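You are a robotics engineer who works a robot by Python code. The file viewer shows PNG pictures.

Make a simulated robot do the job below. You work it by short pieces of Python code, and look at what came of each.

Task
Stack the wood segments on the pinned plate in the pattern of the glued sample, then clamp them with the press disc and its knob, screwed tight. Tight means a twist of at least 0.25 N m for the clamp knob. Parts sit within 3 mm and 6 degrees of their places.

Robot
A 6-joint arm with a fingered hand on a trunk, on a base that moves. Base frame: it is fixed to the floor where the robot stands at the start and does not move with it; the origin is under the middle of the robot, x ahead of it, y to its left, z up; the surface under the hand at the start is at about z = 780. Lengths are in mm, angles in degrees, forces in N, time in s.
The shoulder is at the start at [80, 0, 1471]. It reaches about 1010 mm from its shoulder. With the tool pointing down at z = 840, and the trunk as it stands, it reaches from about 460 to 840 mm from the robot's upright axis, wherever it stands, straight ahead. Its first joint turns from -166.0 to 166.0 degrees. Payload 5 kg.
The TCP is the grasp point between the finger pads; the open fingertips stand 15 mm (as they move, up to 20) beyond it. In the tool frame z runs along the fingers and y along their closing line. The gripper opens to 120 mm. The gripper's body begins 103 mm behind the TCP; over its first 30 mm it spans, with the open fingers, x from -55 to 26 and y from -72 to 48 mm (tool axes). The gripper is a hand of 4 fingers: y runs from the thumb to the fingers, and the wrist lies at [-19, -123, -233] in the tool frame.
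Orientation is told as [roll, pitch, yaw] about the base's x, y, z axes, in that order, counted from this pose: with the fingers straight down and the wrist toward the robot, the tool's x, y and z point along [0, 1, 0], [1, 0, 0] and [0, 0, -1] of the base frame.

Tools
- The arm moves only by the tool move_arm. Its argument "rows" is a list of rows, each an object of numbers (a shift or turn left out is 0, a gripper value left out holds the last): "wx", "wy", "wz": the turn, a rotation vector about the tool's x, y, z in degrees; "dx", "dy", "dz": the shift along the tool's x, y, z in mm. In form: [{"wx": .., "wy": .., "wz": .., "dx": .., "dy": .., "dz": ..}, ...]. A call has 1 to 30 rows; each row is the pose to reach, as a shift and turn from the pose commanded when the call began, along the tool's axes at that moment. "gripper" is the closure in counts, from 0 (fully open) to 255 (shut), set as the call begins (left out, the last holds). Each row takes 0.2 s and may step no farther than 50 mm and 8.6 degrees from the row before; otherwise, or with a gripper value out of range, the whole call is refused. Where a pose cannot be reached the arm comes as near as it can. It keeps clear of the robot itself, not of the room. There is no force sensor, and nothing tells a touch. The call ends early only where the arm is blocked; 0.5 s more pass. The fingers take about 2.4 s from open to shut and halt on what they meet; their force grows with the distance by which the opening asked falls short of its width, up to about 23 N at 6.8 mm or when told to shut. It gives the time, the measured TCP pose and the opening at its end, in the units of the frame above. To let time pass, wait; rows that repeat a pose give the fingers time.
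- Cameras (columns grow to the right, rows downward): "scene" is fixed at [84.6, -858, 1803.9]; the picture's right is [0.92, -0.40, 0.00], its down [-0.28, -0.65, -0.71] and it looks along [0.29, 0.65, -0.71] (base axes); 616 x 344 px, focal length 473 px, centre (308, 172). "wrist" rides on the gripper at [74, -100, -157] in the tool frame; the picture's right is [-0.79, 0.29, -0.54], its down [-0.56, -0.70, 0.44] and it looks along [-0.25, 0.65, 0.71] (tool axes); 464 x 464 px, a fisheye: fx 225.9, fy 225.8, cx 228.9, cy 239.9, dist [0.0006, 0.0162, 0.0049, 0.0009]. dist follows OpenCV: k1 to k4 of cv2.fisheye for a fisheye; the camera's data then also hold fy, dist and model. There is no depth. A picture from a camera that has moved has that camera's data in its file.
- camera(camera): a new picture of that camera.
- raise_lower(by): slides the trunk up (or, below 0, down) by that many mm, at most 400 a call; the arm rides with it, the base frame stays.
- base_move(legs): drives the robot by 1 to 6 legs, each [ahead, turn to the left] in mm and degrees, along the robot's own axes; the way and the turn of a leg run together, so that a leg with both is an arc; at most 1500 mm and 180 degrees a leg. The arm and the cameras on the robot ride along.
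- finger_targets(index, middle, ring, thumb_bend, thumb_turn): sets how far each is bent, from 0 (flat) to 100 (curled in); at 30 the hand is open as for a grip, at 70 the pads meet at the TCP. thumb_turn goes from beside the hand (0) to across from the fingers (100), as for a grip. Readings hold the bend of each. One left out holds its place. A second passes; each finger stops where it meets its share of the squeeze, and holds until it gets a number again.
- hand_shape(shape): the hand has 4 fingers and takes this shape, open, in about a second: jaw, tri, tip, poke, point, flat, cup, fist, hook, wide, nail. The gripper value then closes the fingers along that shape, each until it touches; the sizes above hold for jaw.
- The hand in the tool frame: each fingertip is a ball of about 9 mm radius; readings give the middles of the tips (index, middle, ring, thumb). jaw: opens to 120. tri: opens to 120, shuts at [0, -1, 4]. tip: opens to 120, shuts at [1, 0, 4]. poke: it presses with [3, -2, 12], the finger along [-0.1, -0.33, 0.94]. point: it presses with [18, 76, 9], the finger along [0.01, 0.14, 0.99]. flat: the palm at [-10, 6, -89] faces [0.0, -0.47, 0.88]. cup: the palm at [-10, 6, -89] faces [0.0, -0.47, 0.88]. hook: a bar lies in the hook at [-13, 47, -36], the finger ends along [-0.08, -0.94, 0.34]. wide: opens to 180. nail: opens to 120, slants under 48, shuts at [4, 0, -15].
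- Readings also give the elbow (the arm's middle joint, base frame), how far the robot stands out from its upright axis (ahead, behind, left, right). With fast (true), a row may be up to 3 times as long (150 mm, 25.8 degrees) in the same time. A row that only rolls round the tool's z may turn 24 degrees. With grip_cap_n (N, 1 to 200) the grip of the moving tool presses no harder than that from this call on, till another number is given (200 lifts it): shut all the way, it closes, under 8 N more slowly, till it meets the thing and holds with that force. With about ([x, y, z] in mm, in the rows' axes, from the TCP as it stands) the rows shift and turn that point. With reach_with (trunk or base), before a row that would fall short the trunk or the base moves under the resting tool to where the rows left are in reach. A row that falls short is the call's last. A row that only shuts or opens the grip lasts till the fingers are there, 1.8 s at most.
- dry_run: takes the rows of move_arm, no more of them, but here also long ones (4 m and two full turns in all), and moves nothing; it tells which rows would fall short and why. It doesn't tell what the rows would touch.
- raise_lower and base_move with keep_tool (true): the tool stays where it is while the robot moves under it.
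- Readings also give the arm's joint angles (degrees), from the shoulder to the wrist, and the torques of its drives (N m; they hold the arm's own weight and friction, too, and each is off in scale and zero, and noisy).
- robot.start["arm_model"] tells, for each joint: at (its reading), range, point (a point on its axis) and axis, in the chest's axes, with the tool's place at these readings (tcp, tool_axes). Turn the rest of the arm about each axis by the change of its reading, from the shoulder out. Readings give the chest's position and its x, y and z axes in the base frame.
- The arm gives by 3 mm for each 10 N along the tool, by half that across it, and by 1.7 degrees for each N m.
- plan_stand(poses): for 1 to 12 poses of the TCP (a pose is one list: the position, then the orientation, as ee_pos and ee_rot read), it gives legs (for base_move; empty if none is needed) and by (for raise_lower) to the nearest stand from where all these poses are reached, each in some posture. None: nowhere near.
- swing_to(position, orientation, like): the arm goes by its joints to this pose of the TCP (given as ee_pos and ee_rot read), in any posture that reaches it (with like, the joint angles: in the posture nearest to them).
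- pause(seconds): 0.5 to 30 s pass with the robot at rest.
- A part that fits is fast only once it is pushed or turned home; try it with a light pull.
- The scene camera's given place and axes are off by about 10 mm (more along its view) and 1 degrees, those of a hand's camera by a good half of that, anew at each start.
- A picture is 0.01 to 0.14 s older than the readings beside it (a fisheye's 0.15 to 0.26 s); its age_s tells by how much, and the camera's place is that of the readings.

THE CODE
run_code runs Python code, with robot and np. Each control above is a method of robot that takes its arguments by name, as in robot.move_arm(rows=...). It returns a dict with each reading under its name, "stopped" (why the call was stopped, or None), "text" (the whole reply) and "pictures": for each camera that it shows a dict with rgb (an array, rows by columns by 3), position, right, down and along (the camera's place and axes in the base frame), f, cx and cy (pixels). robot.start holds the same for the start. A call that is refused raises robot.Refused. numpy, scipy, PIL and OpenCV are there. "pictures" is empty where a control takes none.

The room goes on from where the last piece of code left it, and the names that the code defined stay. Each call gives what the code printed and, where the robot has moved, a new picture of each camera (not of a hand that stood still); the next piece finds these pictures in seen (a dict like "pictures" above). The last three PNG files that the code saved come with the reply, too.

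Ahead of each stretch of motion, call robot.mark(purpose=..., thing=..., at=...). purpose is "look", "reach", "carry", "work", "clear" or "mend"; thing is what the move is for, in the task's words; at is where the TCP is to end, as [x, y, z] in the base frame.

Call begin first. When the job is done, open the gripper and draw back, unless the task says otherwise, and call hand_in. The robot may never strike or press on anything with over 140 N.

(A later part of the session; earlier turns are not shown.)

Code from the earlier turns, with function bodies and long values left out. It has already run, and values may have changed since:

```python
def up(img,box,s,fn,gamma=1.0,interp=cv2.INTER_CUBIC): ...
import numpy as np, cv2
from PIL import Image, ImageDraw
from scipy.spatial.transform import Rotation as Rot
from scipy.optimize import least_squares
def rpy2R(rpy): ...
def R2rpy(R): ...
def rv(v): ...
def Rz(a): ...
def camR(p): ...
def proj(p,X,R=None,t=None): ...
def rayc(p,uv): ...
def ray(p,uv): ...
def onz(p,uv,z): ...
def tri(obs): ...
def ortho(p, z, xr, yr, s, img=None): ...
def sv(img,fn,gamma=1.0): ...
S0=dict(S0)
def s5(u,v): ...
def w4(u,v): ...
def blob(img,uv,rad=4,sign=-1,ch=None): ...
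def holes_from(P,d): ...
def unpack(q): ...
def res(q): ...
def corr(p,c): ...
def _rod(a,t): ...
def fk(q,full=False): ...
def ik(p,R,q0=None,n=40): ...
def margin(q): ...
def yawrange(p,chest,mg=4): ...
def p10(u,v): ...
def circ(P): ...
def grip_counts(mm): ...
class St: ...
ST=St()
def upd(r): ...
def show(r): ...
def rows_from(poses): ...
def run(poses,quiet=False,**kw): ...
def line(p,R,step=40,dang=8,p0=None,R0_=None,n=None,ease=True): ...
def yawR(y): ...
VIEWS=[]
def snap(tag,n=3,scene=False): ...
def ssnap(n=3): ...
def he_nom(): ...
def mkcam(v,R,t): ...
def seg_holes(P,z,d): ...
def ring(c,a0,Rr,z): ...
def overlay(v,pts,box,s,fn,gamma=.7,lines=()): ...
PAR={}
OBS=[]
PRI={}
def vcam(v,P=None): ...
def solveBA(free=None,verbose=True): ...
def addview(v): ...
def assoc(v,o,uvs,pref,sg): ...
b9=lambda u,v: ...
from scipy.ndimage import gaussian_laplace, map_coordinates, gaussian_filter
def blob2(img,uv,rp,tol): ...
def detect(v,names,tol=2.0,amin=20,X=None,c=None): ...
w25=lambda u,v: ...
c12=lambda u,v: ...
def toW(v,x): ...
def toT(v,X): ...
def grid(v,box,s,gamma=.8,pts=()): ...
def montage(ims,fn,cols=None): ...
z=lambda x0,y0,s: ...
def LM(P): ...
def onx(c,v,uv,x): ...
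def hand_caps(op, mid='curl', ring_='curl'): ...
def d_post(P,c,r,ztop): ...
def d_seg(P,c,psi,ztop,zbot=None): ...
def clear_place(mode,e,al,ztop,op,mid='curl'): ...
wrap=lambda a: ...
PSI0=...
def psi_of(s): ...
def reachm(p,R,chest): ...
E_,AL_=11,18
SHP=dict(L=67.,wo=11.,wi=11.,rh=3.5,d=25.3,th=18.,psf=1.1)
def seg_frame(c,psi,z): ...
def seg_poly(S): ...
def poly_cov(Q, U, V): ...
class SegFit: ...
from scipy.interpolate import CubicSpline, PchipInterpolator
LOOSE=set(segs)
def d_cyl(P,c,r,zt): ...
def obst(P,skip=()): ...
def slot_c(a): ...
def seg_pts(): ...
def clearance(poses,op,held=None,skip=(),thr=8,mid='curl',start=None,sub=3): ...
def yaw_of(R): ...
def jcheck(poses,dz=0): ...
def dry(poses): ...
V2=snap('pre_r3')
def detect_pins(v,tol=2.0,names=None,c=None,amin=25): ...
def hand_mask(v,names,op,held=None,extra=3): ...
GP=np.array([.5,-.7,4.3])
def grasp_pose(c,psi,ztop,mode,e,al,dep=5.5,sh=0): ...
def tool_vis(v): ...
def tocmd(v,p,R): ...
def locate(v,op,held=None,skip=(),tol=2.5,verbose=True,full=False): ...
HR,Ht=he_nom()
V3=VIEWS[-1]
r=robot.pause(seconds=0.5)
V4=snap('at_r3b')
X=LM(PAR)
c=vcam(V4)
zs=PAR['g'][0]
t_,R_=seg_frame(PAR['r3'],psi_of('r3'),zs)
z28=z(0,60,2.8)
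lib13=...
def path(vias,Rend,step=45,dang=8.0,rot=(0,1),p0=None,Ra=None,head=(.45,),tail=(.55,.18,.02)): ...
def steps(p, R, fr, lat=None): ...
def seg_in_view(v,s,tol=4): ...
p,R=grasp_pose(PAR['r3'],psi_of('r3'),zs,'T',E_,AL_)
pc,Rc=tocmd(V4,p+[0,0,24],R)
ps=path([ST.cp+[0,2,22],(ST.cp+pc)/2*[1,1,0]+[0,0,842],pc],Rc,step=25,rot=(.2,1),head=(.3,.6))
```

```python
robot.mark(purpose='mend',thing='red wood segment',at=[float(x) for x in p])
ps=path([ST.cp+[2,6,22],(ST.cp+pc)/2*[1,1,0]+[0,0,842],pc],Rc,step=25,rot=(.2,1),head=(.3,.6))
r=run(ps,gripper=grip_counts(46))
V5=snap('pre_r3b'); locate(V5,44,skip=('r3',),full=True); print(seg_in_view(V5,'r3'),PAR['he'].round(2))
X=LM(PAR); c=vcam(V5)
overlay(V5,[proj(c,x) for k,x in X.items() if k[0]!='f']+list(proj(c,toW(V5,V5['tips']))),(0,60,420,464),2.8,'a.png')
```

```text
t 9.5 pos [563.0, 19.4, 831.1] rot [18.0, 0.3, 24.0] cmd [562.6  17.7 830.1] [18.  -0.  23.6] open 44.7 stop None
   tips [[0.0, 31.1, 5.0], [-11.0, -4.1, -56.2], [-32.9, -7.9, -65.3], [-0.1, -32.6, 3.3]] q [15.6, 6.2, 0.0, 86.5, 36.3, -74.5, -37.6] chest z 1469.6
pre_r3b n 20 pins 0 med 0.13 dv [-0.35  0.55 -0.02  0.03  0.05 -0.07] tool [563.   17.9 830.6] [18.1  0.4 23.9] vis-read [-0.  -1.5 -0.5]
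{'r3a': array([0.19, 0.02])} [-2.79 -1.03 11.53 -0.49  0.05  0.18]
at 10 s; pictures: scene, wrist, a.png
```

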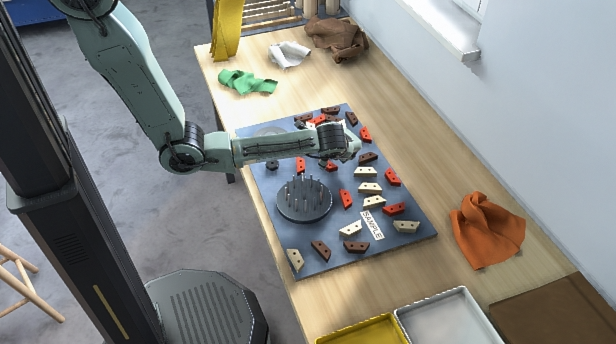

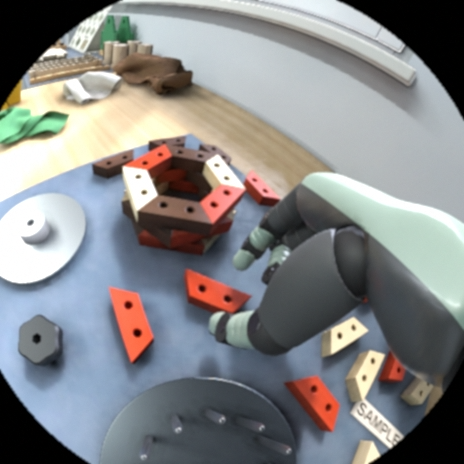

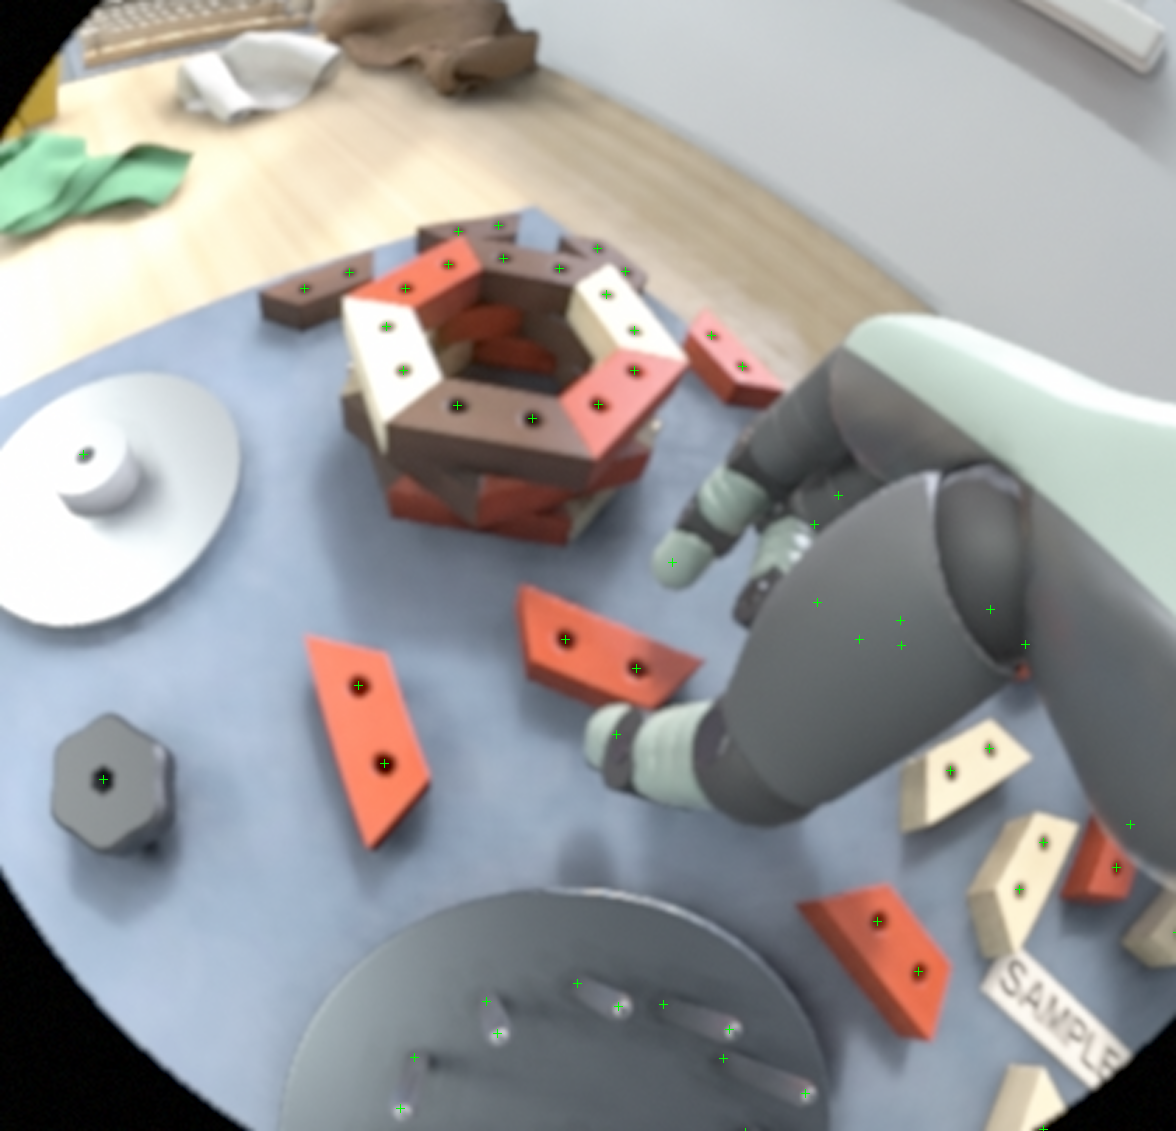

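```python
zs=PAR['g'][0]
p,R=grasp_pose(PAR['r3'],psi_of('r3'),zs,'T',E_,AL_)
r=run(steps(*tocmd(V5,p,R),[4,5,5,5,3.5,1.3,.2],lat=1)); print('want',p.round(1),R2rpy(R).round(1))
V6=snap('at_r3c'); locate(V6,44,skip=('r3',),full=True); print(seg_in_view(V6,'r3'),PAR['he'].round(2))
def tips_in_seg(v,s):
    t_,R_=seg_frame(PAR[s],psi_of(s),PAR['g'][0]); pv,Rv=tool_vis(v); return (((pv+v['tips'][[0,3]]@Rv.T)-t_)@R_).round(1)
print(tips_in_seg(V6,'r3'))
X=LM(PAR); c=vcam(V6)
overlay(V6,[proj(c,X[k]) for k in('r3a','r3b')]+list(proj(c,toW(V6,V6['tips']))),(170,230,300,360),8,'a.png')
```

```text
t 11.0 pos [562.6, 17.1, 808.4] rot [18.0, -0.3, 23.3] cmd [562.4  17.9 806.2] [18.  -0.4 23.4] open 45.3 stop None
   tips [[0.0, 31.1, 5.0], [-11.0, -4.1, -56.2], [-32.9, -7.9, -65.3], [1.1, -32.8, 3.8]] q [15.7, 6.2, 0.0, 82.3, 37.5, -70.5, -40.3] chest z 1469.7
want [562.8  18.1 806.6] [18.   0.  23.6]
at_r3c n 13 pins 2 med 0.1 dv [-0.5  -0.16 -0.29 -0.05 -0.03  0.03] tool [563.2  18.1 807.3] [18.1 -0.3 23.4] vis-read [ 0.6  1.  -1.1]
{'r3a': array([0.02, 0.02]), 'r3b': array([ 0.2 , -0.13])} [-2.99 -0.89 11.52 -0.48  0.08  0.16]
[[ 32.1 -11.4  -5.6]
 [-31.8 -10.6  -4.5]]
at 11 s; pictures: scene, wrist, a.png
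```

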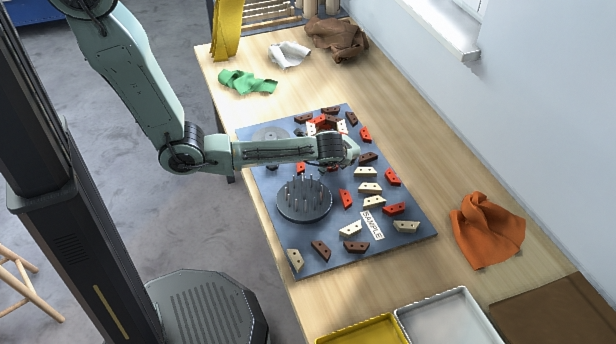

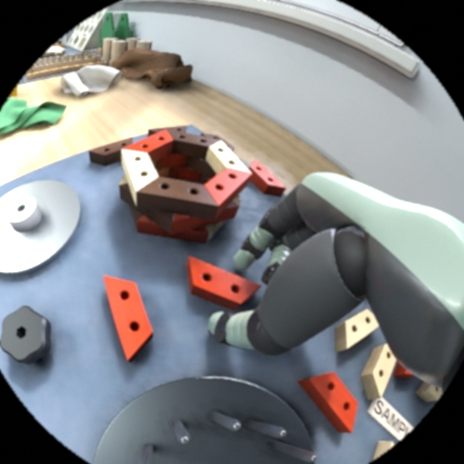

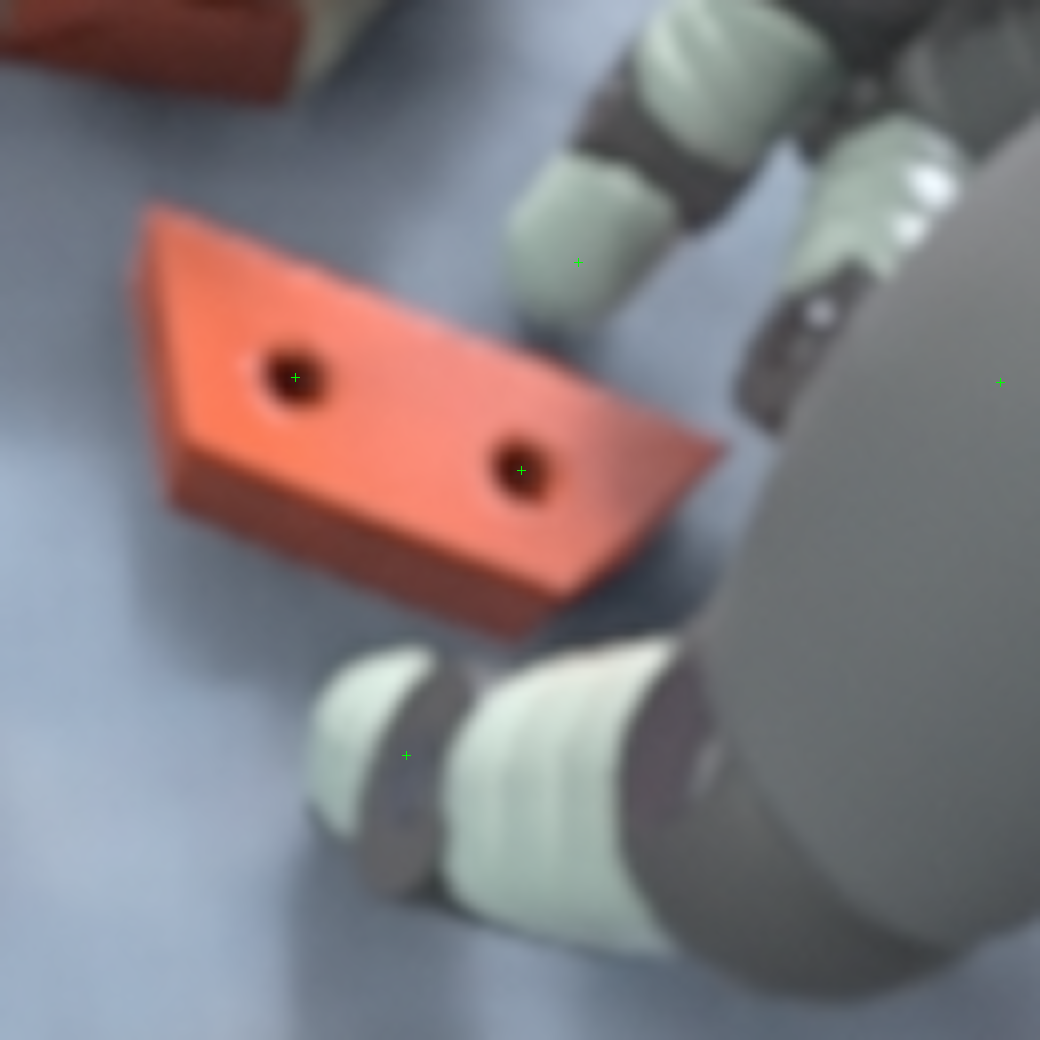

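```python
r=run([(ST.cp,ST.cR)],gripper=255,grip_cap_n=14); print(r['bend'])
V7=snap('grip_r3'); locate(V7,24,skip=('r3',)); print(seg_in_view(V7,'r3',6)); print(tips_in_seg(V7,'r3'))
X=LM(PAR); c=vcam(V7)
overlay(V7,[proj(c,X[k]) for k in('r3a','r3b')]+list(proj(c,toW(V7,V7['tips']))),(170,230,300,360),8,'a.png')
```

```text
t 13.3 pos [562.0, 17.8, 808.3] rot [18.0, -0.1, 23.4] cmd [562.4  17.9 806.2] [18.  -0.4 23.4] open 16.8 stop None
   tips [[3.3, 11.4, 5.1], [-10.6, -3.7, -63.0], [-32.5, -8.5, -71.9], [0.6, -27.0, 4.1]] q [15.7, 6.2, 0.0, 82.4, 37.3, -70.7, -40.1] chest z 1470.7
[68.0, 97.0, 99.0, 60.0, 100.0]
grip_r3 n 16 pins 2 med 0.14 dv [-0.16  0.41 -0.67 -0.04  0.09  0.02] tool [562.3  17.6 807.2] [18.  -0.  23.4] vis-read [ 0.3 -0.2 -1.1]
{'r3a': array([-4.49, -0.48])}
[[ 11.4  -8.4  -4.9]
 [-27.  -11.1  -4.8]]
at 13 s; pictures: scene, wrist, a.png
```

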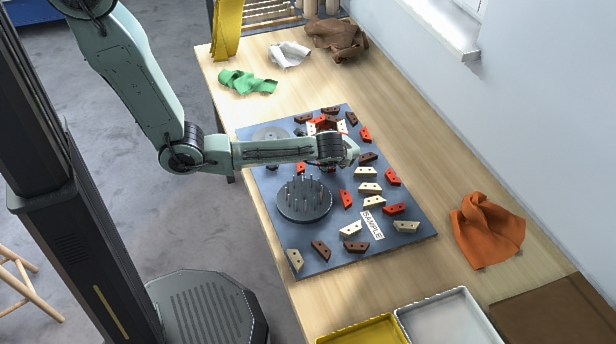

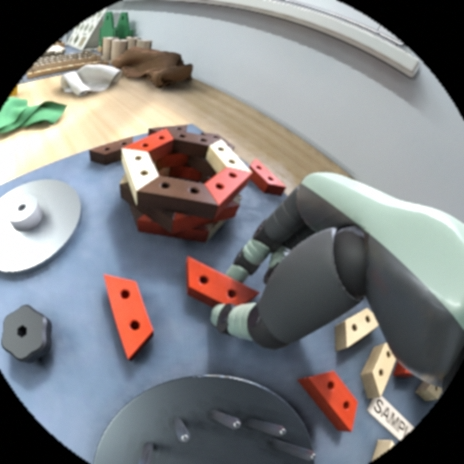

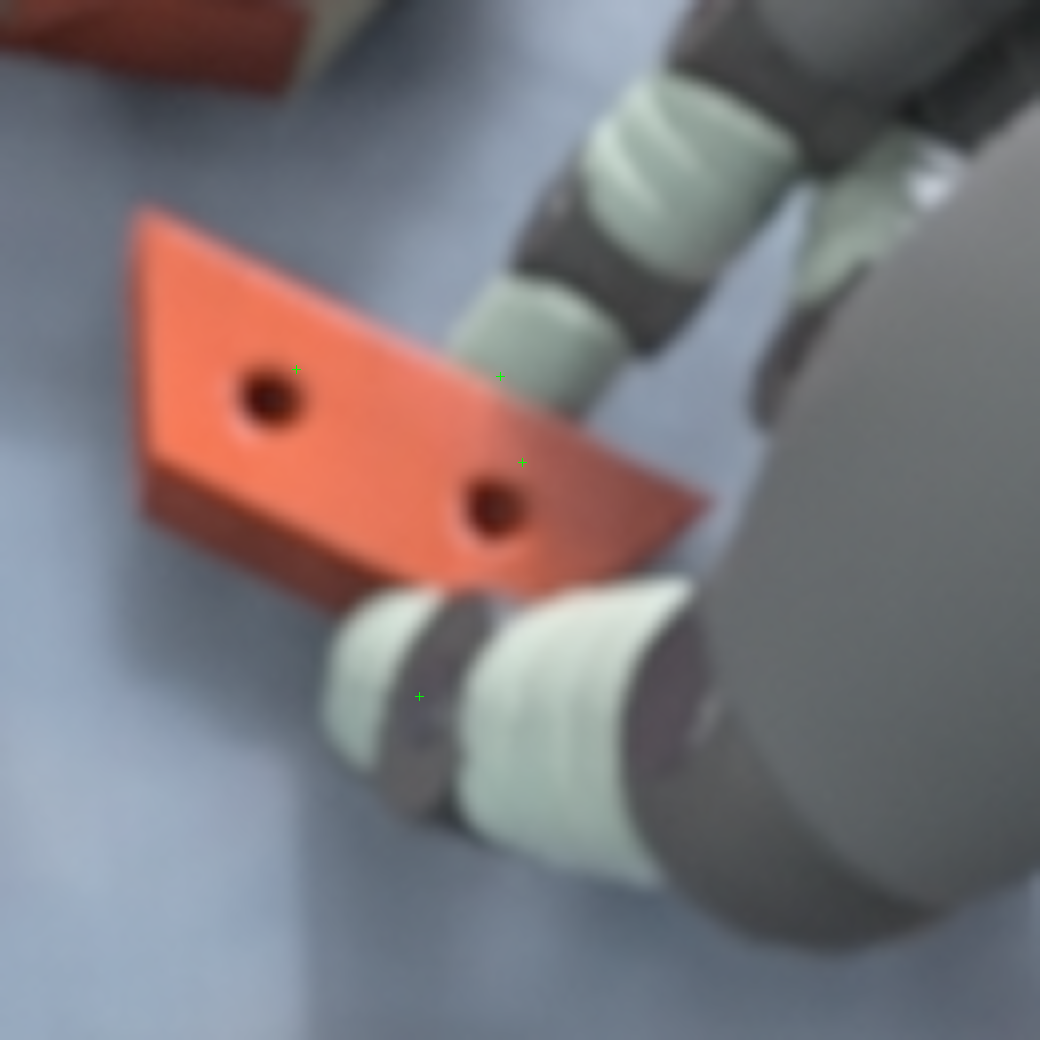

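```python
lib14=r'''
def holes_px(v,guess,tol=5):
    return np.array([blob2(v['rgb'],g,4.3,tol)[0] for g in guess])
def hand_cam(v):
    # camera expressed in the tool frame
    h=PAR['he']; return mkcam(v,HR@rv(h[3:]),Ht+HR@h[:3])
def hole_loc(): d=PAR['g'][2]; return np.array([[0,-d/2,0],[0,d/2,0.]])
def inhand_from_mat(v,s,shift=(0,-6,0),tol=8):
    pv,Rv=tool_vis(v); c=vcam(v); t_,R_=seg_frame(PAR[s],psi_of(s),PAR['g'][0])
    Hw=t_+hole_loc()@R_.T+Rv@np.array(shift); px=holes_px(v,proj(c,Hw),tol); H=onz(c,px,PAR['g'][0])
    u=H[1]-H[0]; psi=np.degrees(np.arctan2(u[1],u[0]))-90; t_,R_=seg_frame(H.mean(0),psi,PAR['g'][0])
    print('   holes px',px.round(2).tolist(),'dist %.2f'%np.linalg.norm(u),'moved',((t_[:2]-PAR[s][:2])).round(1),'turn %.1f'%wrap(psi-psi_of(s)))
    return (Rv.T@(t_-pv),Rv.T@R_),px
def fingers_occl(v):
    H,rad,nm=hand_caps(24); t=v['tips']; H=H.copy()
    for n_,tip,ref in(('th',t[3],np.array([1,-21,3.5])),('ix',t[0],np.array([1,20.5,4]))):
        m=nm==n_; H[m]+=(tip-ref)*np.clip(1+(H[m][:,2:]-4)/100,0,1)
    return H,rad+1.5
def fit_inhand(v,held,dof='xyzabψ',prior=(5,5,3,5,5,10)):
    F=SegFit(hand_cam(v),held[0],held[1],occl=fingers_occl(v),margin=3).fit(dof,ao=False,prior=prior); return F
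'''
open('lib.py','a').write(lib14); exec(lib14)
held,px7=inhand_from_mat(V7,'r3'); print(held[0].round(1))
F=fit_inhand(V7,held); print(F.d.round(2),F.sd.round(2),F.rms)
t_,R_=seg_frame(PAR['r3'],psi_of('r3'),zs); pv,Rv=tool_vis(V6)
F6=SegFit(hand_cam(V6),Rv.T@(t_-pv),Rv.T@R_,occl=fingers_occl(V6),margin=3).fit('xyψ',('L','wo','wi','rh','psf'),ao=True); print(F6.d.round(2),F6.Sf,F6.rms)
montage([F.pic(4),F6.pic(4)],'a.png',1)
```

```text
holes px [[232.44, 292.66], [203.37, 279.22]] dist 26.20 moved [-4.9 -1.1] turn -2.7
[13.7 -5.   3.3]
[-2.18  0.36  3.76 -4.12 -1.03 -4.58] [0.22 0.07 0.42 0.6  0.41 0.31] 18.655908202422573
[ 0.14 -0.08  0.    0.    0.    0.35] {'L': np.float64(67.85839193998063), 'wo': np.float64(12.630577003460585), 'wi': np.float64(11.541241587494726), 'rh': np.float64(3.5287293322321047), 'd': 25.3, 'th': 18.0, 'psf': np.float64(1.4120087313877066)} 13.695121279968278
at 13 s; pictures: a.png
```

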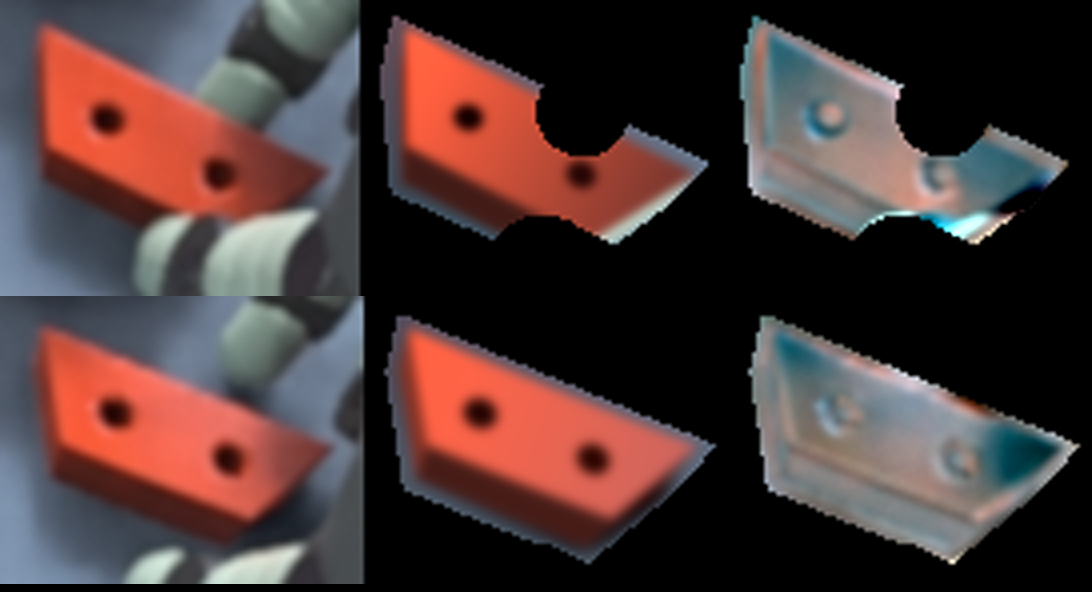

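```python
lib15=r'''
def edge_pts(S):
    Pp=seg_poly(S); P=[];N=[];K=[]
    for i in range(4):
        a,b=Pp[i],Pp[(i+1)%4]; L=np.linalg.norm(b-a); e=(b-a)/L; n=np.array([e[1],-e[0]])
        for s in np.arange(4,L-3.5,1.5): P.append(np.r_[a+e*s,0]); N.append(np.r_[n,0]); K.append(i)
    for j,sg in enumerate((-1,1)):
        for a in np.radians(np.arange(0,360,18)):
            n=np.array([np.cos(a),np.sin(a),0]); P.append(np.array([0,sg*S['d']/2,0])+S['rh']*n); N.append(n); K.append(4+j)
    return np.array(P),np.array(N),np.array(K)
def occluded(cam,X,occl):
    P,rad=occl; o=np.array(cam['position']); d=X-o; L=np.linalg.norm(d,axis=1); d=d/L[:,None]; rel=P-o; pr=d@rel.T
    dd=np.sqrt(np.maximum((rel**2).sum(1)-pr**2,0))-rad; return ((dd<0)&(pr<L[:,None]+2)).any(1)
def edgefit(cam,t,R,dof='xyzabψ',prior=(5,5,2,4,4,10),occl=None,shape=('rh',),S=None,rng=(3,2,1.5),wl=1.0):
    S=dict(SHP if S is None else S); idx=[{'x':0,'y':1,'z':2,'a':3,'b':4,'ψ':5}[c] for c in dof]; x=np.zeros(len(idx)+len(shape)); img=cam['rgb']
    P0,N0,K=edge_pts(S)
    def un(x):
        d=np.zeros(6); d[idx]=x[:len(idx)]; ex=dict(zip(shape,x[len(idx):])); off=np.zeros(len(K))
        off[K>=4]+=ex.get('rh',0); off[K<4]+=ex.get('grow',0)
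        for i in range(4): off[K==i]+=ex.get('e%d'%i,0)
        return t+R@d[:3],R@rv(d[3:]),P0+N0*off[:,None],d,ex
    for rg in rng:
        tt,RR,P,d,ex=un(x); X=tt+P@RR.T; uv=proj(cam,X); Tn=np.cross([0,0,1],N0); tg=proj(cam,X+.2*Tn@RR.T)-uv; tg/=np.linalg.norm(tg,axis=1,keepdims=True); n=np.c_[tg[:,1],-tg[:,0]]
        n*=np.sign(((proj(cam,X+.2*N0@RR.T)-uv)*n).sum(1))[:,None]
        s=np.arange(-rg-1,rg+1.01,.125); G=uv[:,None]+n[:,None]*s[None,:,None]
        I=np.stack([map_coordinates(img[...,ch],[G[...,1],G[...,0]],order=3,mode='nearest') for ch in range(3)],-1)
        D=I[:,8:]-I[:,:-8]; s2=s[4:-4]; g=np.linalg.norm(D,axis=2); g=np.where((K>=4)[:,None],D.sum(2)/1.73,g)
        j=g.argmax(1); ok=(j>0)&(j<len(s2)-1)&(g.max(1)>4)
        if occl is not None: ok&=~occluded(cam,X,occl)
        j=np.clip(j,1,len(s2)-2); i=np.arange(len(j)); den=g[i,j-1]-2*g[i,j]+g[i,j+1]; sub=np.clip(.5*(g[i,j-1]-g[i,j+1])/np.where(den<0,den,-1e9),-1,1)
        E=uv+n*(s2[j]+.125*sub)[:,None]; w=np.clip(g.max(1)/15,0,1)*np.where(K<4,wl,1)
        def f(x):
            tt,RR,P,d,ex=un(x); r=((proj(cam,tt+P[ok]@RR.T)-E[ok])*n[ok]).sum(1)*w[ok]/.3
            return np.r_[r,3*d[idx]/np.array(prior)[idx],[3*ex[k]/(1. if k=='rh' else .5) for k in shape]]
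        so=least_squares(f,x,loss='soft_l1',f_scale=1.); x=so.x
    tt,RR,P,d,ex=un(x); r=((proj(cam,tt+P@RR.T)-E)*n).sum(1)
    return dict(t=tt,R=RR,d=d,ex=ex,E=E[ok],uv=proj(cam,tt+P@RR.T),res=[round(float(np.mean(r[ok&(K==k)])),2) if (ok&(K==k)).any() else None for k in range(6)],rms=float(np.median(np.abs(r[ok]))),n=int(ok.sum()),hp=proj(cam,tt+hole_loc()@RR.T))
def efpic(v,F,s=8,box=None):
    if box is None:
        c=F['uv'].mean(0).round().astype(int); box=(c[0]-50,c[1]-40,c[0]+50,c[1]+40)
    im=overlay(v,[],box,s,None,.8); D=ImageDraw.Draw(im); T=lambda uv:((np.asarray(uv)-box[:2]+.5)*s-.5)
    for u,w in T(F['uv']): D.ellipse([u-1,w-1,u+1,w+1],fill=(0,255,255))
    for u,w in T(F['E']): D.ellipse([u-1.5,w-1.5,u+1.5,w+1.5],fill=(0,200,0))
    return im
def efs(F): return 'd %s ex %s res %s rms %.2f n %d'%(F['d'].round(2),{k:round(float(x),2) for k,x in F['ex'].items()},F['res'],F['rms'],F['n'])
def thumb_occl(v,m=3.5):
    H,rad=fingers_occl(v); nm=hand_caps(24)[2]; k=nm=='th'; return H[k],rad[k]+m
'''
open('lib.py','a').write(lib15); exec(lib15)
SHP.update(d=25.4,rh=3.2)
ims=[]
for v in(V5,V6):
    pv,Rv=tool_vis(v); t_,R_=seg_frame(PAR['r3'],psi_of('r3'),zs)
    F=edgefit(hand_cam(v),Rv.T@(t_-pv),Rv.T@R_,'xyψ',occl=thumb_occl(v),shape=('rh',),wl=.01); print(efs(F))
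    F=edgefit(hand_cam(v),Rv.T@(t_-pv),Rv.T@R_,occl=thumb_occl(v),shape=('rh','grow')); print(efs(F))
ims.append(efpic(V6,F))
F=edgefit(hand_cam(V7),*held,'xyψ',occl=thumb_occl(V7),shape=('rh',),wl=.01); print(efs(F)); held=(F['t'],F['R'])
F=edgefit(hand_cam(V7),*held,occl=thumb_occl(V7),shape=('rh','grow')); print(efs(F)); ims.append(efpic(V7,F))
for v,sg in((V5,'r2'),(V6,'r2'),(V6,'r5'),(V5,'c2'),(V4,'r5'),(V4,'c3')):
    F=edgefit(vcam(v),*seg_frame(PAR[sg],psi_of(sg),zs),'xyψ',shape=('rh',),wl=.01); print(sg,efs(F))
montage(ims,'a.png')
```

```text
d [ 0.09 -0.02  0.    0.    0.    0.46] ex {'rh': -0.07} res [-0.81, -0.09, 0.55, -0.66, -0.06, 0.06] rms 0.33 n 122
d [ 0.44 -0.02  0.25  0.68  0.99 -0.58] ex {'rh': -0.01, 'grow': 0.44} res [-0.07, -0.12, 0.29, -0.1, -0.03, 0.1] rms 0.20 n 121
d [ 0.11 -0.02  0.    0.    0.    0.19] ex {'rh': 0.17} res [-1.11, -0.05, 0.59, -0.42, -0.02, 0.03] rms 0.51 n 131
d [ 0.59  0.04  0.33 -0.35  0.02 -0.38] ex {'rh': 0.13, 'grow': 0.34} res [-0.11, -0.05, 0.24, -0.2, -0.05, 0.0] rms 0.20 n 131
d [-0.44  0.28  0.    0.    0.   -1.49] ex {'rh': 0.11} res [-1.37, -0.07, 0.34, -0.72, -0.05, 0.05] rms 0.32 n 116
d [ 0.27  0.02  0.48  0.07 -0.74 -1.44] ex {'rh': 0.13, 'grow': 0.57} res [-0.12, -0.06, 0.3, 0.03, -0.02, 0.1] rms 0.21 n 118
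r2 d [0.02 0.03 0.   0.   0.   0.04] ex {'rh': 0.06} res [-1.12, -0.32, 0.47, -0.32, -0.03, 0.02] rms 0.38 n 131
r2 d [-0.   -0.05  0.    0.    0.    0.22] ex {'rh': 0.15} res [-1.37, -0.33, 0.55, -0.42, -0.01, -0.01] rms 0.46 n 131
r5 d [-0.24  0.21  0.    0.    0.   -1.64] ex {'rh': -0.01} res [-0.52, -0.55, 0.2, 0.43, 0.01, -0.01] rms 0.30 n 131
c2 d [0.38 0.   0.   0.   0.   0.17] ex {'rh': -0.25} res [-1.29, -0.47, 0.34, 0.11, 0.06, -0.02] rms 0.35 n 131
r5 d [-0.11  0.37  0.    0.    0.   -1.13] ex {'rh': 0.3} res [-0.18, -0.57, -0.12, -0.48, -0.1, 0.03] rms 0.22 n 131
c3 d [0.08 0.02 0.   0.   0.   0.16] ex {'rh': 0.13} res [-1.64, -0.25, 0.86, 0.18, -0.0, -0.05] rms 0.42 n 130
at 13 s; pictures: a.png
```

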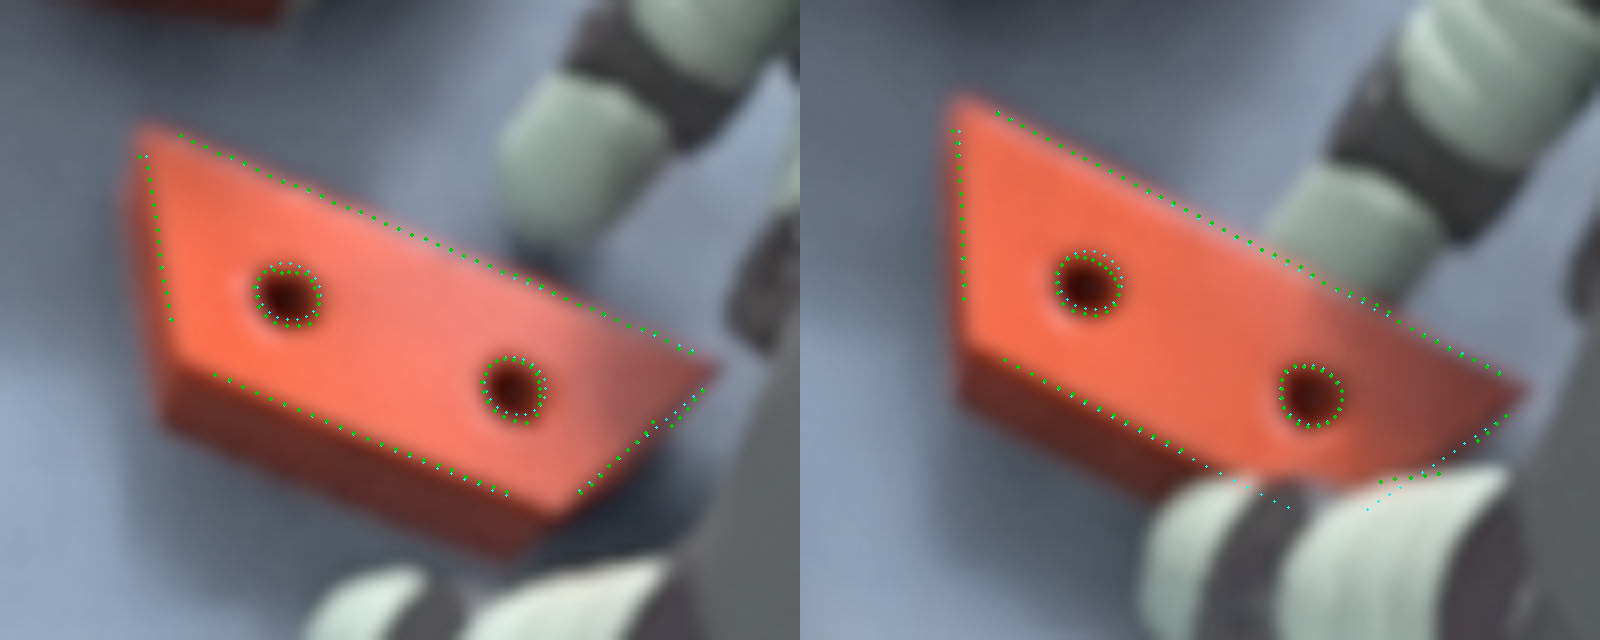

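```python
SHP.update(L=69.6,wo=12.85,wi=11.55); SL=69.3; SW=24.5
F7=edgefit(hand_cam(V7),*held,'xyψ',occl=thumb_occl(V7),shape=('rh','grow')); print(efs(F7)); held=(F7['t'],F7['R'])
F=edgefit(hand_cam(V7),*held,occl=thumb_occl(V7),shape=('rh','grow')); print(efs(F))
lib16=r'''
def slot_c(a): return PAR['pl'][:2]+PAR['g'][2]/2/np.tan(np.radians(15))*np.array([np.cos(np.radians(a)),np.sin(np.radians(a))])
def slot_a(a): return wrap(PAR['pl'][2]+15+30*round((a-PAR['pl'][2]-15)/30))
def place_pose(held,a,ztop):
    t_,R_=seg_frame(slot_c(a),a,ztop); R=R_@held[1].T; return t_-R@held[0],R
_hc=hand_caps
TIPS=[None]
def hand_caps2(op,mid='curl'):
    H,rad,nm=_hc(op,mid)
    if TIPS[0] is not None:
        H=H.copy(); t=TIPS[0]
        for n_,tip,ref in(('th',t[3],np.array([1,-(op/2+9),3.5])),('ix',t[0],np.array([1,op/2+8.5,4]))):
            m=nm==n_; H[m]+=(tip-ref)*np.clip(1+(H[m][:,2:]-4)/100,0,1)
    return H,rad,nm
def clearance(poses,op,held=None,skip=(),thr=8,mid='curl',start=None,sub=3,tips=None):
    TIPS[0]=tips; H,rad,nm=hand_caps2(op,mid); TIPS[0]=None; out={}
    if held is not None:
        Q=held[0]+seg_pts()@held[1].T; H=np.r_[H,Q]; rad=np.r_[rad,np.zeros(len(Q))]; nm=np.r_[nm,['seg']*len(Q)]
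    prev=start
    for i,(p,R) in enumerate(poses):
        for pp,RR in ([(p,R)] if prev is None else line(p,R,p0=prev[0],R0_=prev[1],n=sub,ease=False)):
            for k,d in obst(pp+H@RR.T,skip).items():
                d=d-rad-(.8 if k=='rod' else 0); j=d.argmin()
                if d[j]<thr and (k not in out or d[j]<out[k][0]): out[k]=(round(float(d[j]),1),str(nm[j]),i)
        prev=(p,R)
    return out
'''
open('lib.py','a').write(lib16); exec(lib16)
LOOSE.discard('r3')
a_=slot_a(25.7); pp,Rp=place_pose(held,a_,882); print(a_,pp.round(1),R2rpy(Rp).round(1))
ps=path([ST.cp+[0,0,30],[525,-15,888],pp],Rp,step=35,head=(.25,.6),rot=(.2,.9))
print(len(ps),clearance(ps,24,held,thr=14,tips=V7['tips'],start=(ST.cp,ST.cR),skip=('mat',)),jcheck(ps))
for zt in(875,860,845,835,828,823): print(zt,clearance([place_pose(held,a_,zt)],24,tips=V7['tips'],skip=('mat',)))
```

```text
d [ 0.12 -0.09  0.    0.    0.   -1.19] ex {'rh': 0.13, 'grow': 0.36} res [-0.03, 0.13, -0.07, -0.02, -0.02, 0.06] rms 0.19 n 120
d [-0.12  0.03  0.12  0.21 -1.87  0.18] ex {'rh': 0.1, 'grow': 0.18} res [0.01, 0.03, 0.0, -0.03, -0.02, 0.06] rms 0.15 n 119
25.641038615856758 [493.8 -56.3 880.9] [18.  -0.  30.9]
8 {'pins': (7.0, 'seg', 7), 'rod': (11.6, 'th', 7)} (np.float64(21.4), 7, np.float64(6.6), array([ 29.,   4.,  98.,  40., -94., -48.]))
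875 {}
860 {'pins': (6.8, 'ix', 0)}
845 {'pins': (6.8, 'ix', 0)}
835 {'pins': (6.8, 'ix', 0)}
828 {'pins': (6.2, 'th', 0)}
823 {'plate': (4.2, 'th', 0), 'pins': (4.6, 'th', 0)}
at 13 s; pictures: none, as the robot has not moved
```

```python
robot.mark(purpose='carry',thing='red wood segment',at=[float(x) for x in place_pose(held,a_,823)[0]])
ps=path([ST.cp+[0,0,30],[520,-22,892],pp],Rp,step=32,head=(.25,.6),rot=(.2,.9))
r=run(ps)
V8=snap('pp_r3'); o8=locate(V8,24,held,full=True)
F8=edgefit(hand_cam(V8),*held,occl=thumb_occl(V8),shape=('rh','grow')); print(efs(F8))
X=LM(PAR); c=vcam(V8)
montage([overlay(V8,[proj(c,x) for k,x in X.items() if k[0]!='f'],(60,160,360,460),3.5,None)],'a.png'); efpic(V8,F8).save('b.png')
```

```text
t 15.6 pos [494.6, -54.3, 882.6] rot [18.1, 0.2, 30.9] cmd [493.8 -56.3 880.9] [18.  -0.  30.9] open 16.3 stop None
   tips [[2.9, 14.5, 5.8], [-10.3, -2.8, -69.2], [-32.5, -5.0, -77.2], [1.6, -25.1, 4.1]] q [28.8, 3.7, 0.0, 97.9, 40.1, -93.8, -48.0] chest z 1470.5
pp_r3 n 28 pins 8 med 0.16 dv [ 0.27  0.25 -0.15  0.06 -0.08 -0.02] tool [494.1 -54.7 881.3] [18.  0. 31.] vis-read [-0.5 -0.4 -1.3]
d [ 0.31  0.73  1.69 -1.01  7.79  1.45] ex {'rh': 0.02, 'grow': 0.77} res [-0.06, -0.29, 0.22, -0.05, -0.06, 0.0] rms 0.21 n 122
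at 16 s; pictures: scene, wrist, a.png, b.png
```

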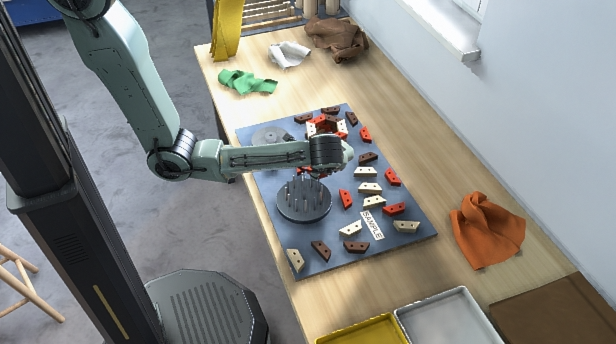

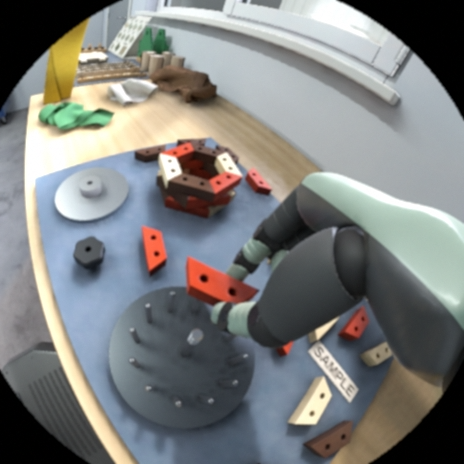

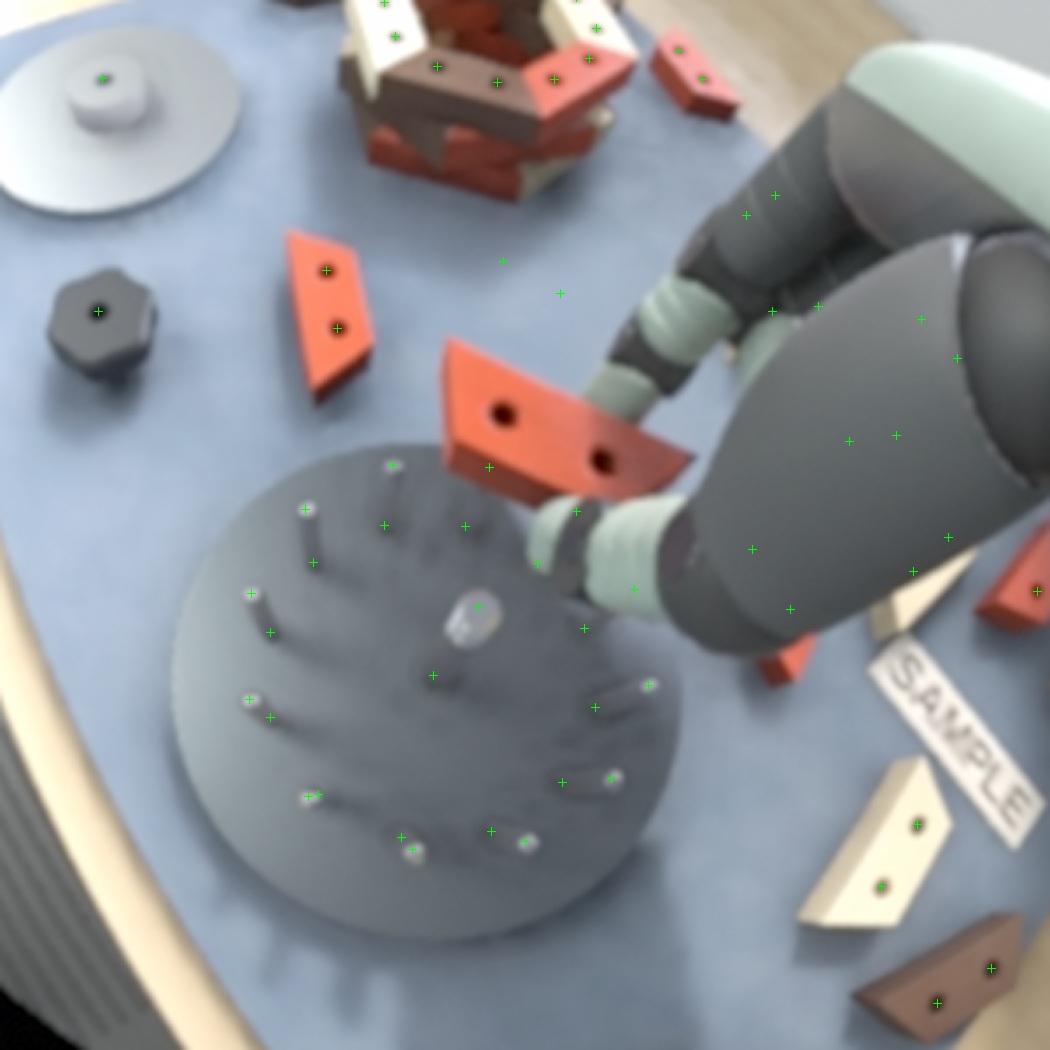

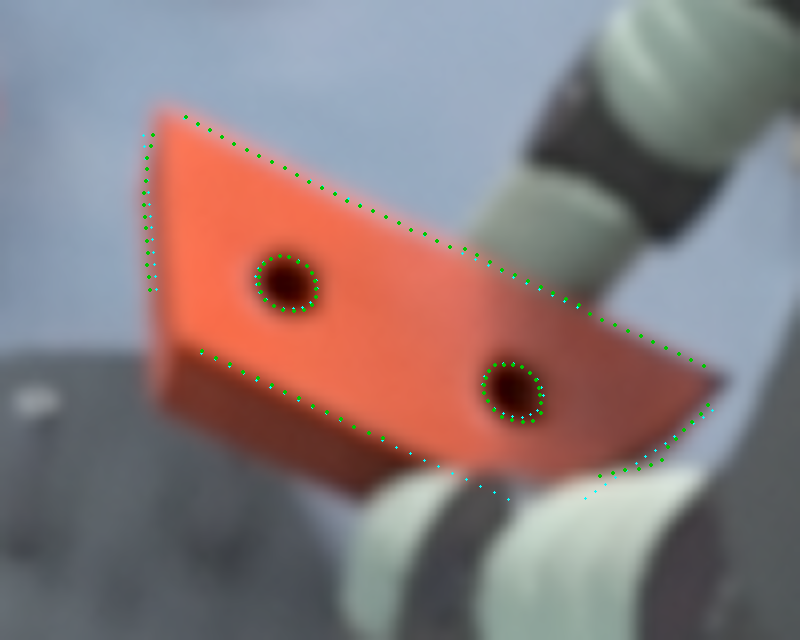

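```python
src=lib15.replace("wl=1.0):","wl=1.0,drop=(),piv=(0,0,0)):").replace("if occl is not None: ok&=~occluded(cam,X,occl)","if occl is not None: ok&=~occluded(cam,X,occl)\n        ok&=~np.isin(K,drop)")
src=src.replace("return t+R@d[:3],R@rv(d[3:]),","return t+R@(d[:3]+np.array(piv)-rv(d[3:])@np.array(piv)),R@rv(d[3:]),")
lib15=src; open('lib.py','a').write(lib15); exec(lib15)
def end_edges(held):
    # local edge index whose side face is seen edge-on (the end toward tool +x)
    return (1,) if held[1][0,1]>0 else (3,)
def pivot(held): return held[1].T@(GP*[1,0,1]+[1,held[0][1],0]-held[0])
for v in(V7,V8):
    F=edgefit(hand_cam(v),*held,occl=thumb_occl(v,5),shape=('rh','grow'),drop=end_edges(held),piv=pivot(held),prior=(3,1,.5,3,1.5,5)); print(efs(F),F['hp'].round(2).tolist())
    F=edgefit(hand_cam(v),*held,'xyψ',occl=thumb_occl(v,5),shape=('rh','grow'),drop=end_edges(held),piv=pivot(held)); print(efs(F),F['hp'].round(2).tolist())
a7=V7['rgb'][240:330,175:275]; a8=V8['rgb'][240:330,175:275]
sv(cv2.resize(np.dstack([a7[...,0],a8[...,0],a8[...,0]]),None,fx=9,fy=9,interpolation=cv2.INTER_CUBIC),'a.png')
print(PAR['pl'].round(2),PAR['he'].round(2),PAR['g']); X=LM(PAR); print({k:(proj(vcam(V8),X[k])-o8[k][0]).round(2).tolist() for k in o8 if k[0]=='p'})
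```

```text
d [-0.09  0.17  0.02  0.32 -0.01  0.27] ex {'rh': 0.12, 'grow': 0.42} res [0.01, None, 0.07, -0.41, -0.03, 0.06] rms 0.15 n 103 [[231.36, 293.27], [203.66, 279.11]]
d [-0.07  0.15  0.    0.    0.    0.09] ex {'rh': 0.12, 'grow': 0.43} res [0.01, None, 0.06, -0.38, -0.03, 0.05] rms 0.15 n 103 [[231.34, 293.26], [203.65, 279.11]]
d [ 1.18  0.32  0.14 -2.27  2.51  0.47] ex {'rh': -0.01, 'grow': 0.14} res [-0.03, None, 0.17, -0.66, -0.03, 0.02] rms 0.16 n 103 [[231.7, 291.53], [203.81, 278.15]]
d [1.44 0.47 0.   0.   0.   1.78] ex {'rh': -0.06, 'grow': -0.16} res [0.01, None, 0.22, -1.06, -0.05, 0.03] rms 0.20 n 102 [[231.72, 291.6], [203.78, 278.2]]
[439.32 -67.41  10.75 856.13 808.02 900.53] [-3.06 -0.85 11.71 -0.49  0.06  0.15] [808.31141203 844.35300497  25.36985949]
{'pt2': [0.18, 0.04], 'pt3': [-0.3, 0.3], 'pt4': [0.4, 0.13], 'pt6': [0.42, -0.38], 'pt7': [-0.25, -0.5], 'pt8': [-0.34, -0.18], 'pt9': [-0.48, 0.23], 'pt10': [-0.21, 0.3]}
at 16 s; pictures: a.png
```

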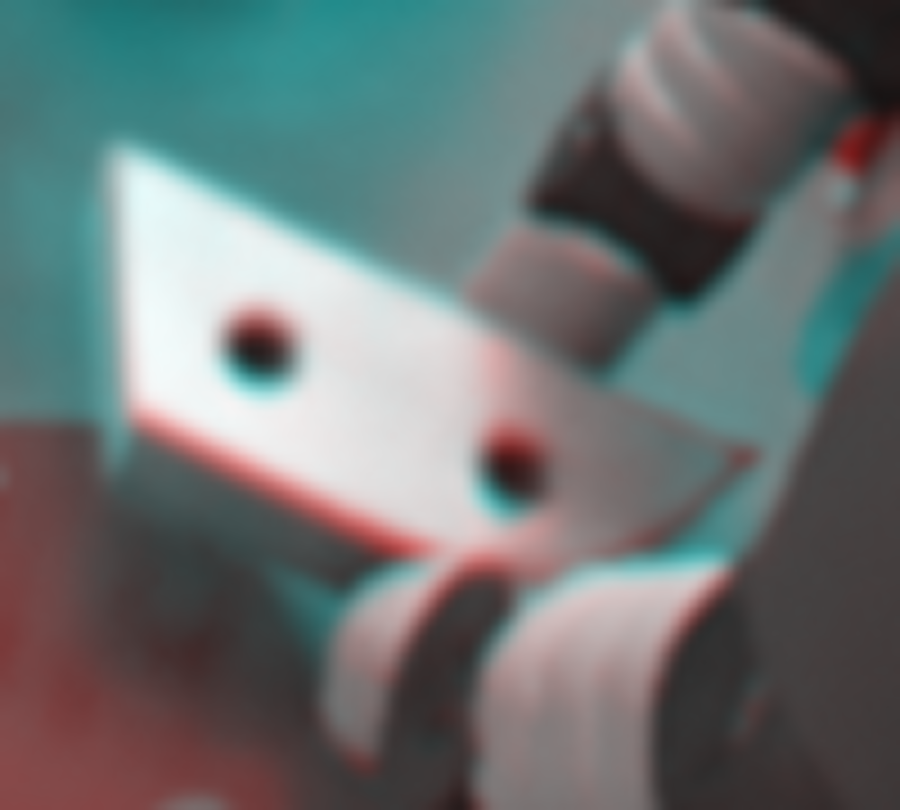

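```python
lib17=r'''
def edge_pts3(S,o):
    # o: camera in the segment frame. returns points, outward normals (3D), tangents, kinds (0-3 top, 4-5 holes, 6-9 bottom, 10-13 upright)
    Pp=seg_poly(S); P=[];N=[];T=[];K=[]; vis=[]
    for i in range(4):
        a,b=Pp[i],Pp[(i+1)%4]; L=np.linalg.norm(b-a); e=np.r_[(b-a)/L,0]; n=np.array([e[1],-e[0],0]); mid=np.r_[(a+b)/2,-9]
        wpx=(n@(o-mid))/np.linalg.norm(o-mid)*18*226/np.linalg.norm(o-mid); vis.append(wpx)
        for s in np.arange(4,L-3.5,1.5):
            x=np.r_[a,0]+e*s
            if wpx<.4 or wpx>5: P.append(x); N.append(n); T.append(e); K.append(i)
            if wpx>5: P.append(x-[0,0,S['th']]); N.append(n*1.0); T.append(e); K.append(6+i)
    for j,sg in enumerate((-1,1)):
        for a in np.radians(np.arange(0,360,18)):
            n=np.array([np.cos(a),np.sin(a),0]); P.append(np.array([0,sg*S['d']/2,0])+S['rh']*n); N.append(n); T.append(np.cross([0,0,1],n)); K.append(4+j)
    return np.array(P),np.array(N),np.array(T),np.array(K),np.round(vis,1)
def edgefit(cam,t,R,dof='xyzabψ',prior=(5,5,2,4,4,10),occl=None,shape=('rh','grow'),S=None,rng=(3,2,1.5),wl=1.0,drop=(),piv=(0,0,0),wh=1.5):
    S=dict(SHP if S is None else S); idx=[{'x':0,'y':1,'z':2,'a':3,'b':4,'ψ':5}[c] for c in dof]; x=np.zeros(len(idx)+len(shape)); img=cam['rgb']; piv=np.array(piv,float)
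    P0,N0,T0,K,vis=edge_pts3(S,R.T@(np.array(cam['position'])-t)); hole=(K==4)|(K==5); bot=K>=6
    def un(x):
        d=np.zeros(6); d[idx]=x[:len(idx)]; ex=dict(zip(shape,x[len(idx):])); off=np.zeros(len(K))
        off[hole]+=ex.get('rh',0); off[K<4]+=ex.get('grow',0)
        return t+R@(d[:3]+piv-rv(d[3:])@piv),R@rv(d[3:]),P0+N0*off[:,None],d,ex
    for rg in rng:
        tt,RR,P,d,ex=un(x); X=tt+P@RR.T; uv=proj(cam,X); tg=proj(cam,X+.2*T0@RR.T)-uv; tg/=np.linalg.norm(tg,axis=1,keepdims=True); n=np.c_[tg[:,1],-tg[:,0]]
        n*=np.sign(((proj(cam,X+.2*N0@RR.T)-uv)*n).sum(1))[:,None]
        s=np.arange(-rg-1,rg+1.01,.125); G=uv[:,None]+n[:,None]*s[None,:,None]
        I=np.stack([map_coordinates(img[...,ch],[G[...,1],G[...,0]],order=3,mode='nearest') for ch in range(3)],-1)
        D=I[:,8:]-I[:,:-8]; s2=s[4:-4]; g=np.linalg.norm(D,axis=2); g=np.where(hole[:,None],D.sum(2)/1.73,g)
        j=g.argmax(1); ok=(j>0)&(j<len(s2)-1)&(g.max(1)>4)
        if occl is not None: ok&=~occluded(cam,X,occl)
        ok&=~np.isin(K,drop)
        j=np.clip(j,1,len(s2)-2); i=np.arange(len(j)); den=g[i,j-1]-2*g[i,j]+g[i,j+1]; sub=np.clip(.5*(g[i,j-1]-g[i,j+1])/np.where(den<0,den,-1e9),-1,1)
        E=uv+n*(s2[j]+.125*sub)[:,None]; w=np.clip(g.max(1)/15,0,1)*np.where(hole,wh,wl)
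        def f(x):
            tt,RR,P,d,ex=un(x); r=((proj(cam,tt+P[ok]@RR.T)-E[ok])*n[ok]).sum(1)*w[ok]/.3
            return np.r_[r,3*d[idx]/np.array(prior)[idx],[3*ex[k]/(1. if k=='rh' else .3) for k in shape]]
        so=least_squares(f,x,loss='soft_l1',f_scale=1.); x=so.x
    tt,RR,P,d,ex=un(x); r=((proj(cam,tt+P@RR.T)-E)*n).sum(1)
    return dict(t=tt,R=RR,d=d,ex=ex,E=E[ok],uv=proj(cam,tt+P@RR.T),res={int(k):round(float(np.median(r[ok&(K==k)])),2) for k in np.unique(K[ok])},rms=float(np.median(np.abs(r[ok]))),n=int(ok.sum()),hp=proj(cam,tt+hole_loc()@RR.T),vis=vis)
def wire(cam,t,R):
    Pp=seg_poly(SHP); T=np.c_[Pp,np.zeros(4)]; B=T-[0,0,18]; L=[]
    for i in range(4):
        for a,b in((T[i],T[(i+1)%4]),(B[i],B[(i+1)%4]),(T[i],B[i])): L.append(proj(cam,t+np.linspace(a,b,6)@R.T))
    return L
'''
open('lib.py','a').write(lib17); exec(lib17)
pv,Rv=tool_vis(V6); t_,R_=seg_frame(PAR['r3'],psi_of('r3'),PAR['g'][0]); h6=(Rv.T@(t_-pv),Rv.T@R_)
ims=[]
for v,h in((V6,h6),(V7,held),(V8,held)):
    F=edgefit(hand_cam(v),*h,occl=thumb_occl(v,5),piv=pivot(h),prior=(3,1,.7,4,4,5)); print(efs(F),F['vis'])
    ims.append(efpic(v,F,7)); ims.append(overlay(v,[],(168,245,268,325),7,None,.8,wire(hand_cam(v),F['t'],F['R'])))
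montage(ims,'a.png',2)
```

```text
d [ 0.31  0.16 -0.12  2.22 -1.03  1.36] ex {'rh': 0.16, 'grow': -0.05} res {0: -0.07, 2: 0.06, 4: -0.02, 5: 0.02, 8: -0.02} rms 0.08 n 119 [-10.6   3.5   9.2   1.3]
d [ 0.25  0.38 -0.02  2.38 -2.92  1.64] ex {'rh': 0.08, 'grow': 0.02} res {0: -0.07, 2: 0.06, 4: -0.04, 5: -0.01, 8: 0.04} rms 0.12 n 106 [-10.4   2.4   8.9   2. ]
d [ 1.62  0.58  0.05 -0.49 -1.55  1.67] ex {'rh': -0.1, 'grow': -0.42} res {0: 0.02, 2: 0.1, 4: 0.04, 5: 0.03, 8: 0.04} rms 0.13 n 104 [-10.4   2.4   8.9   2. ]
at 16 s; pictures: a.png
```

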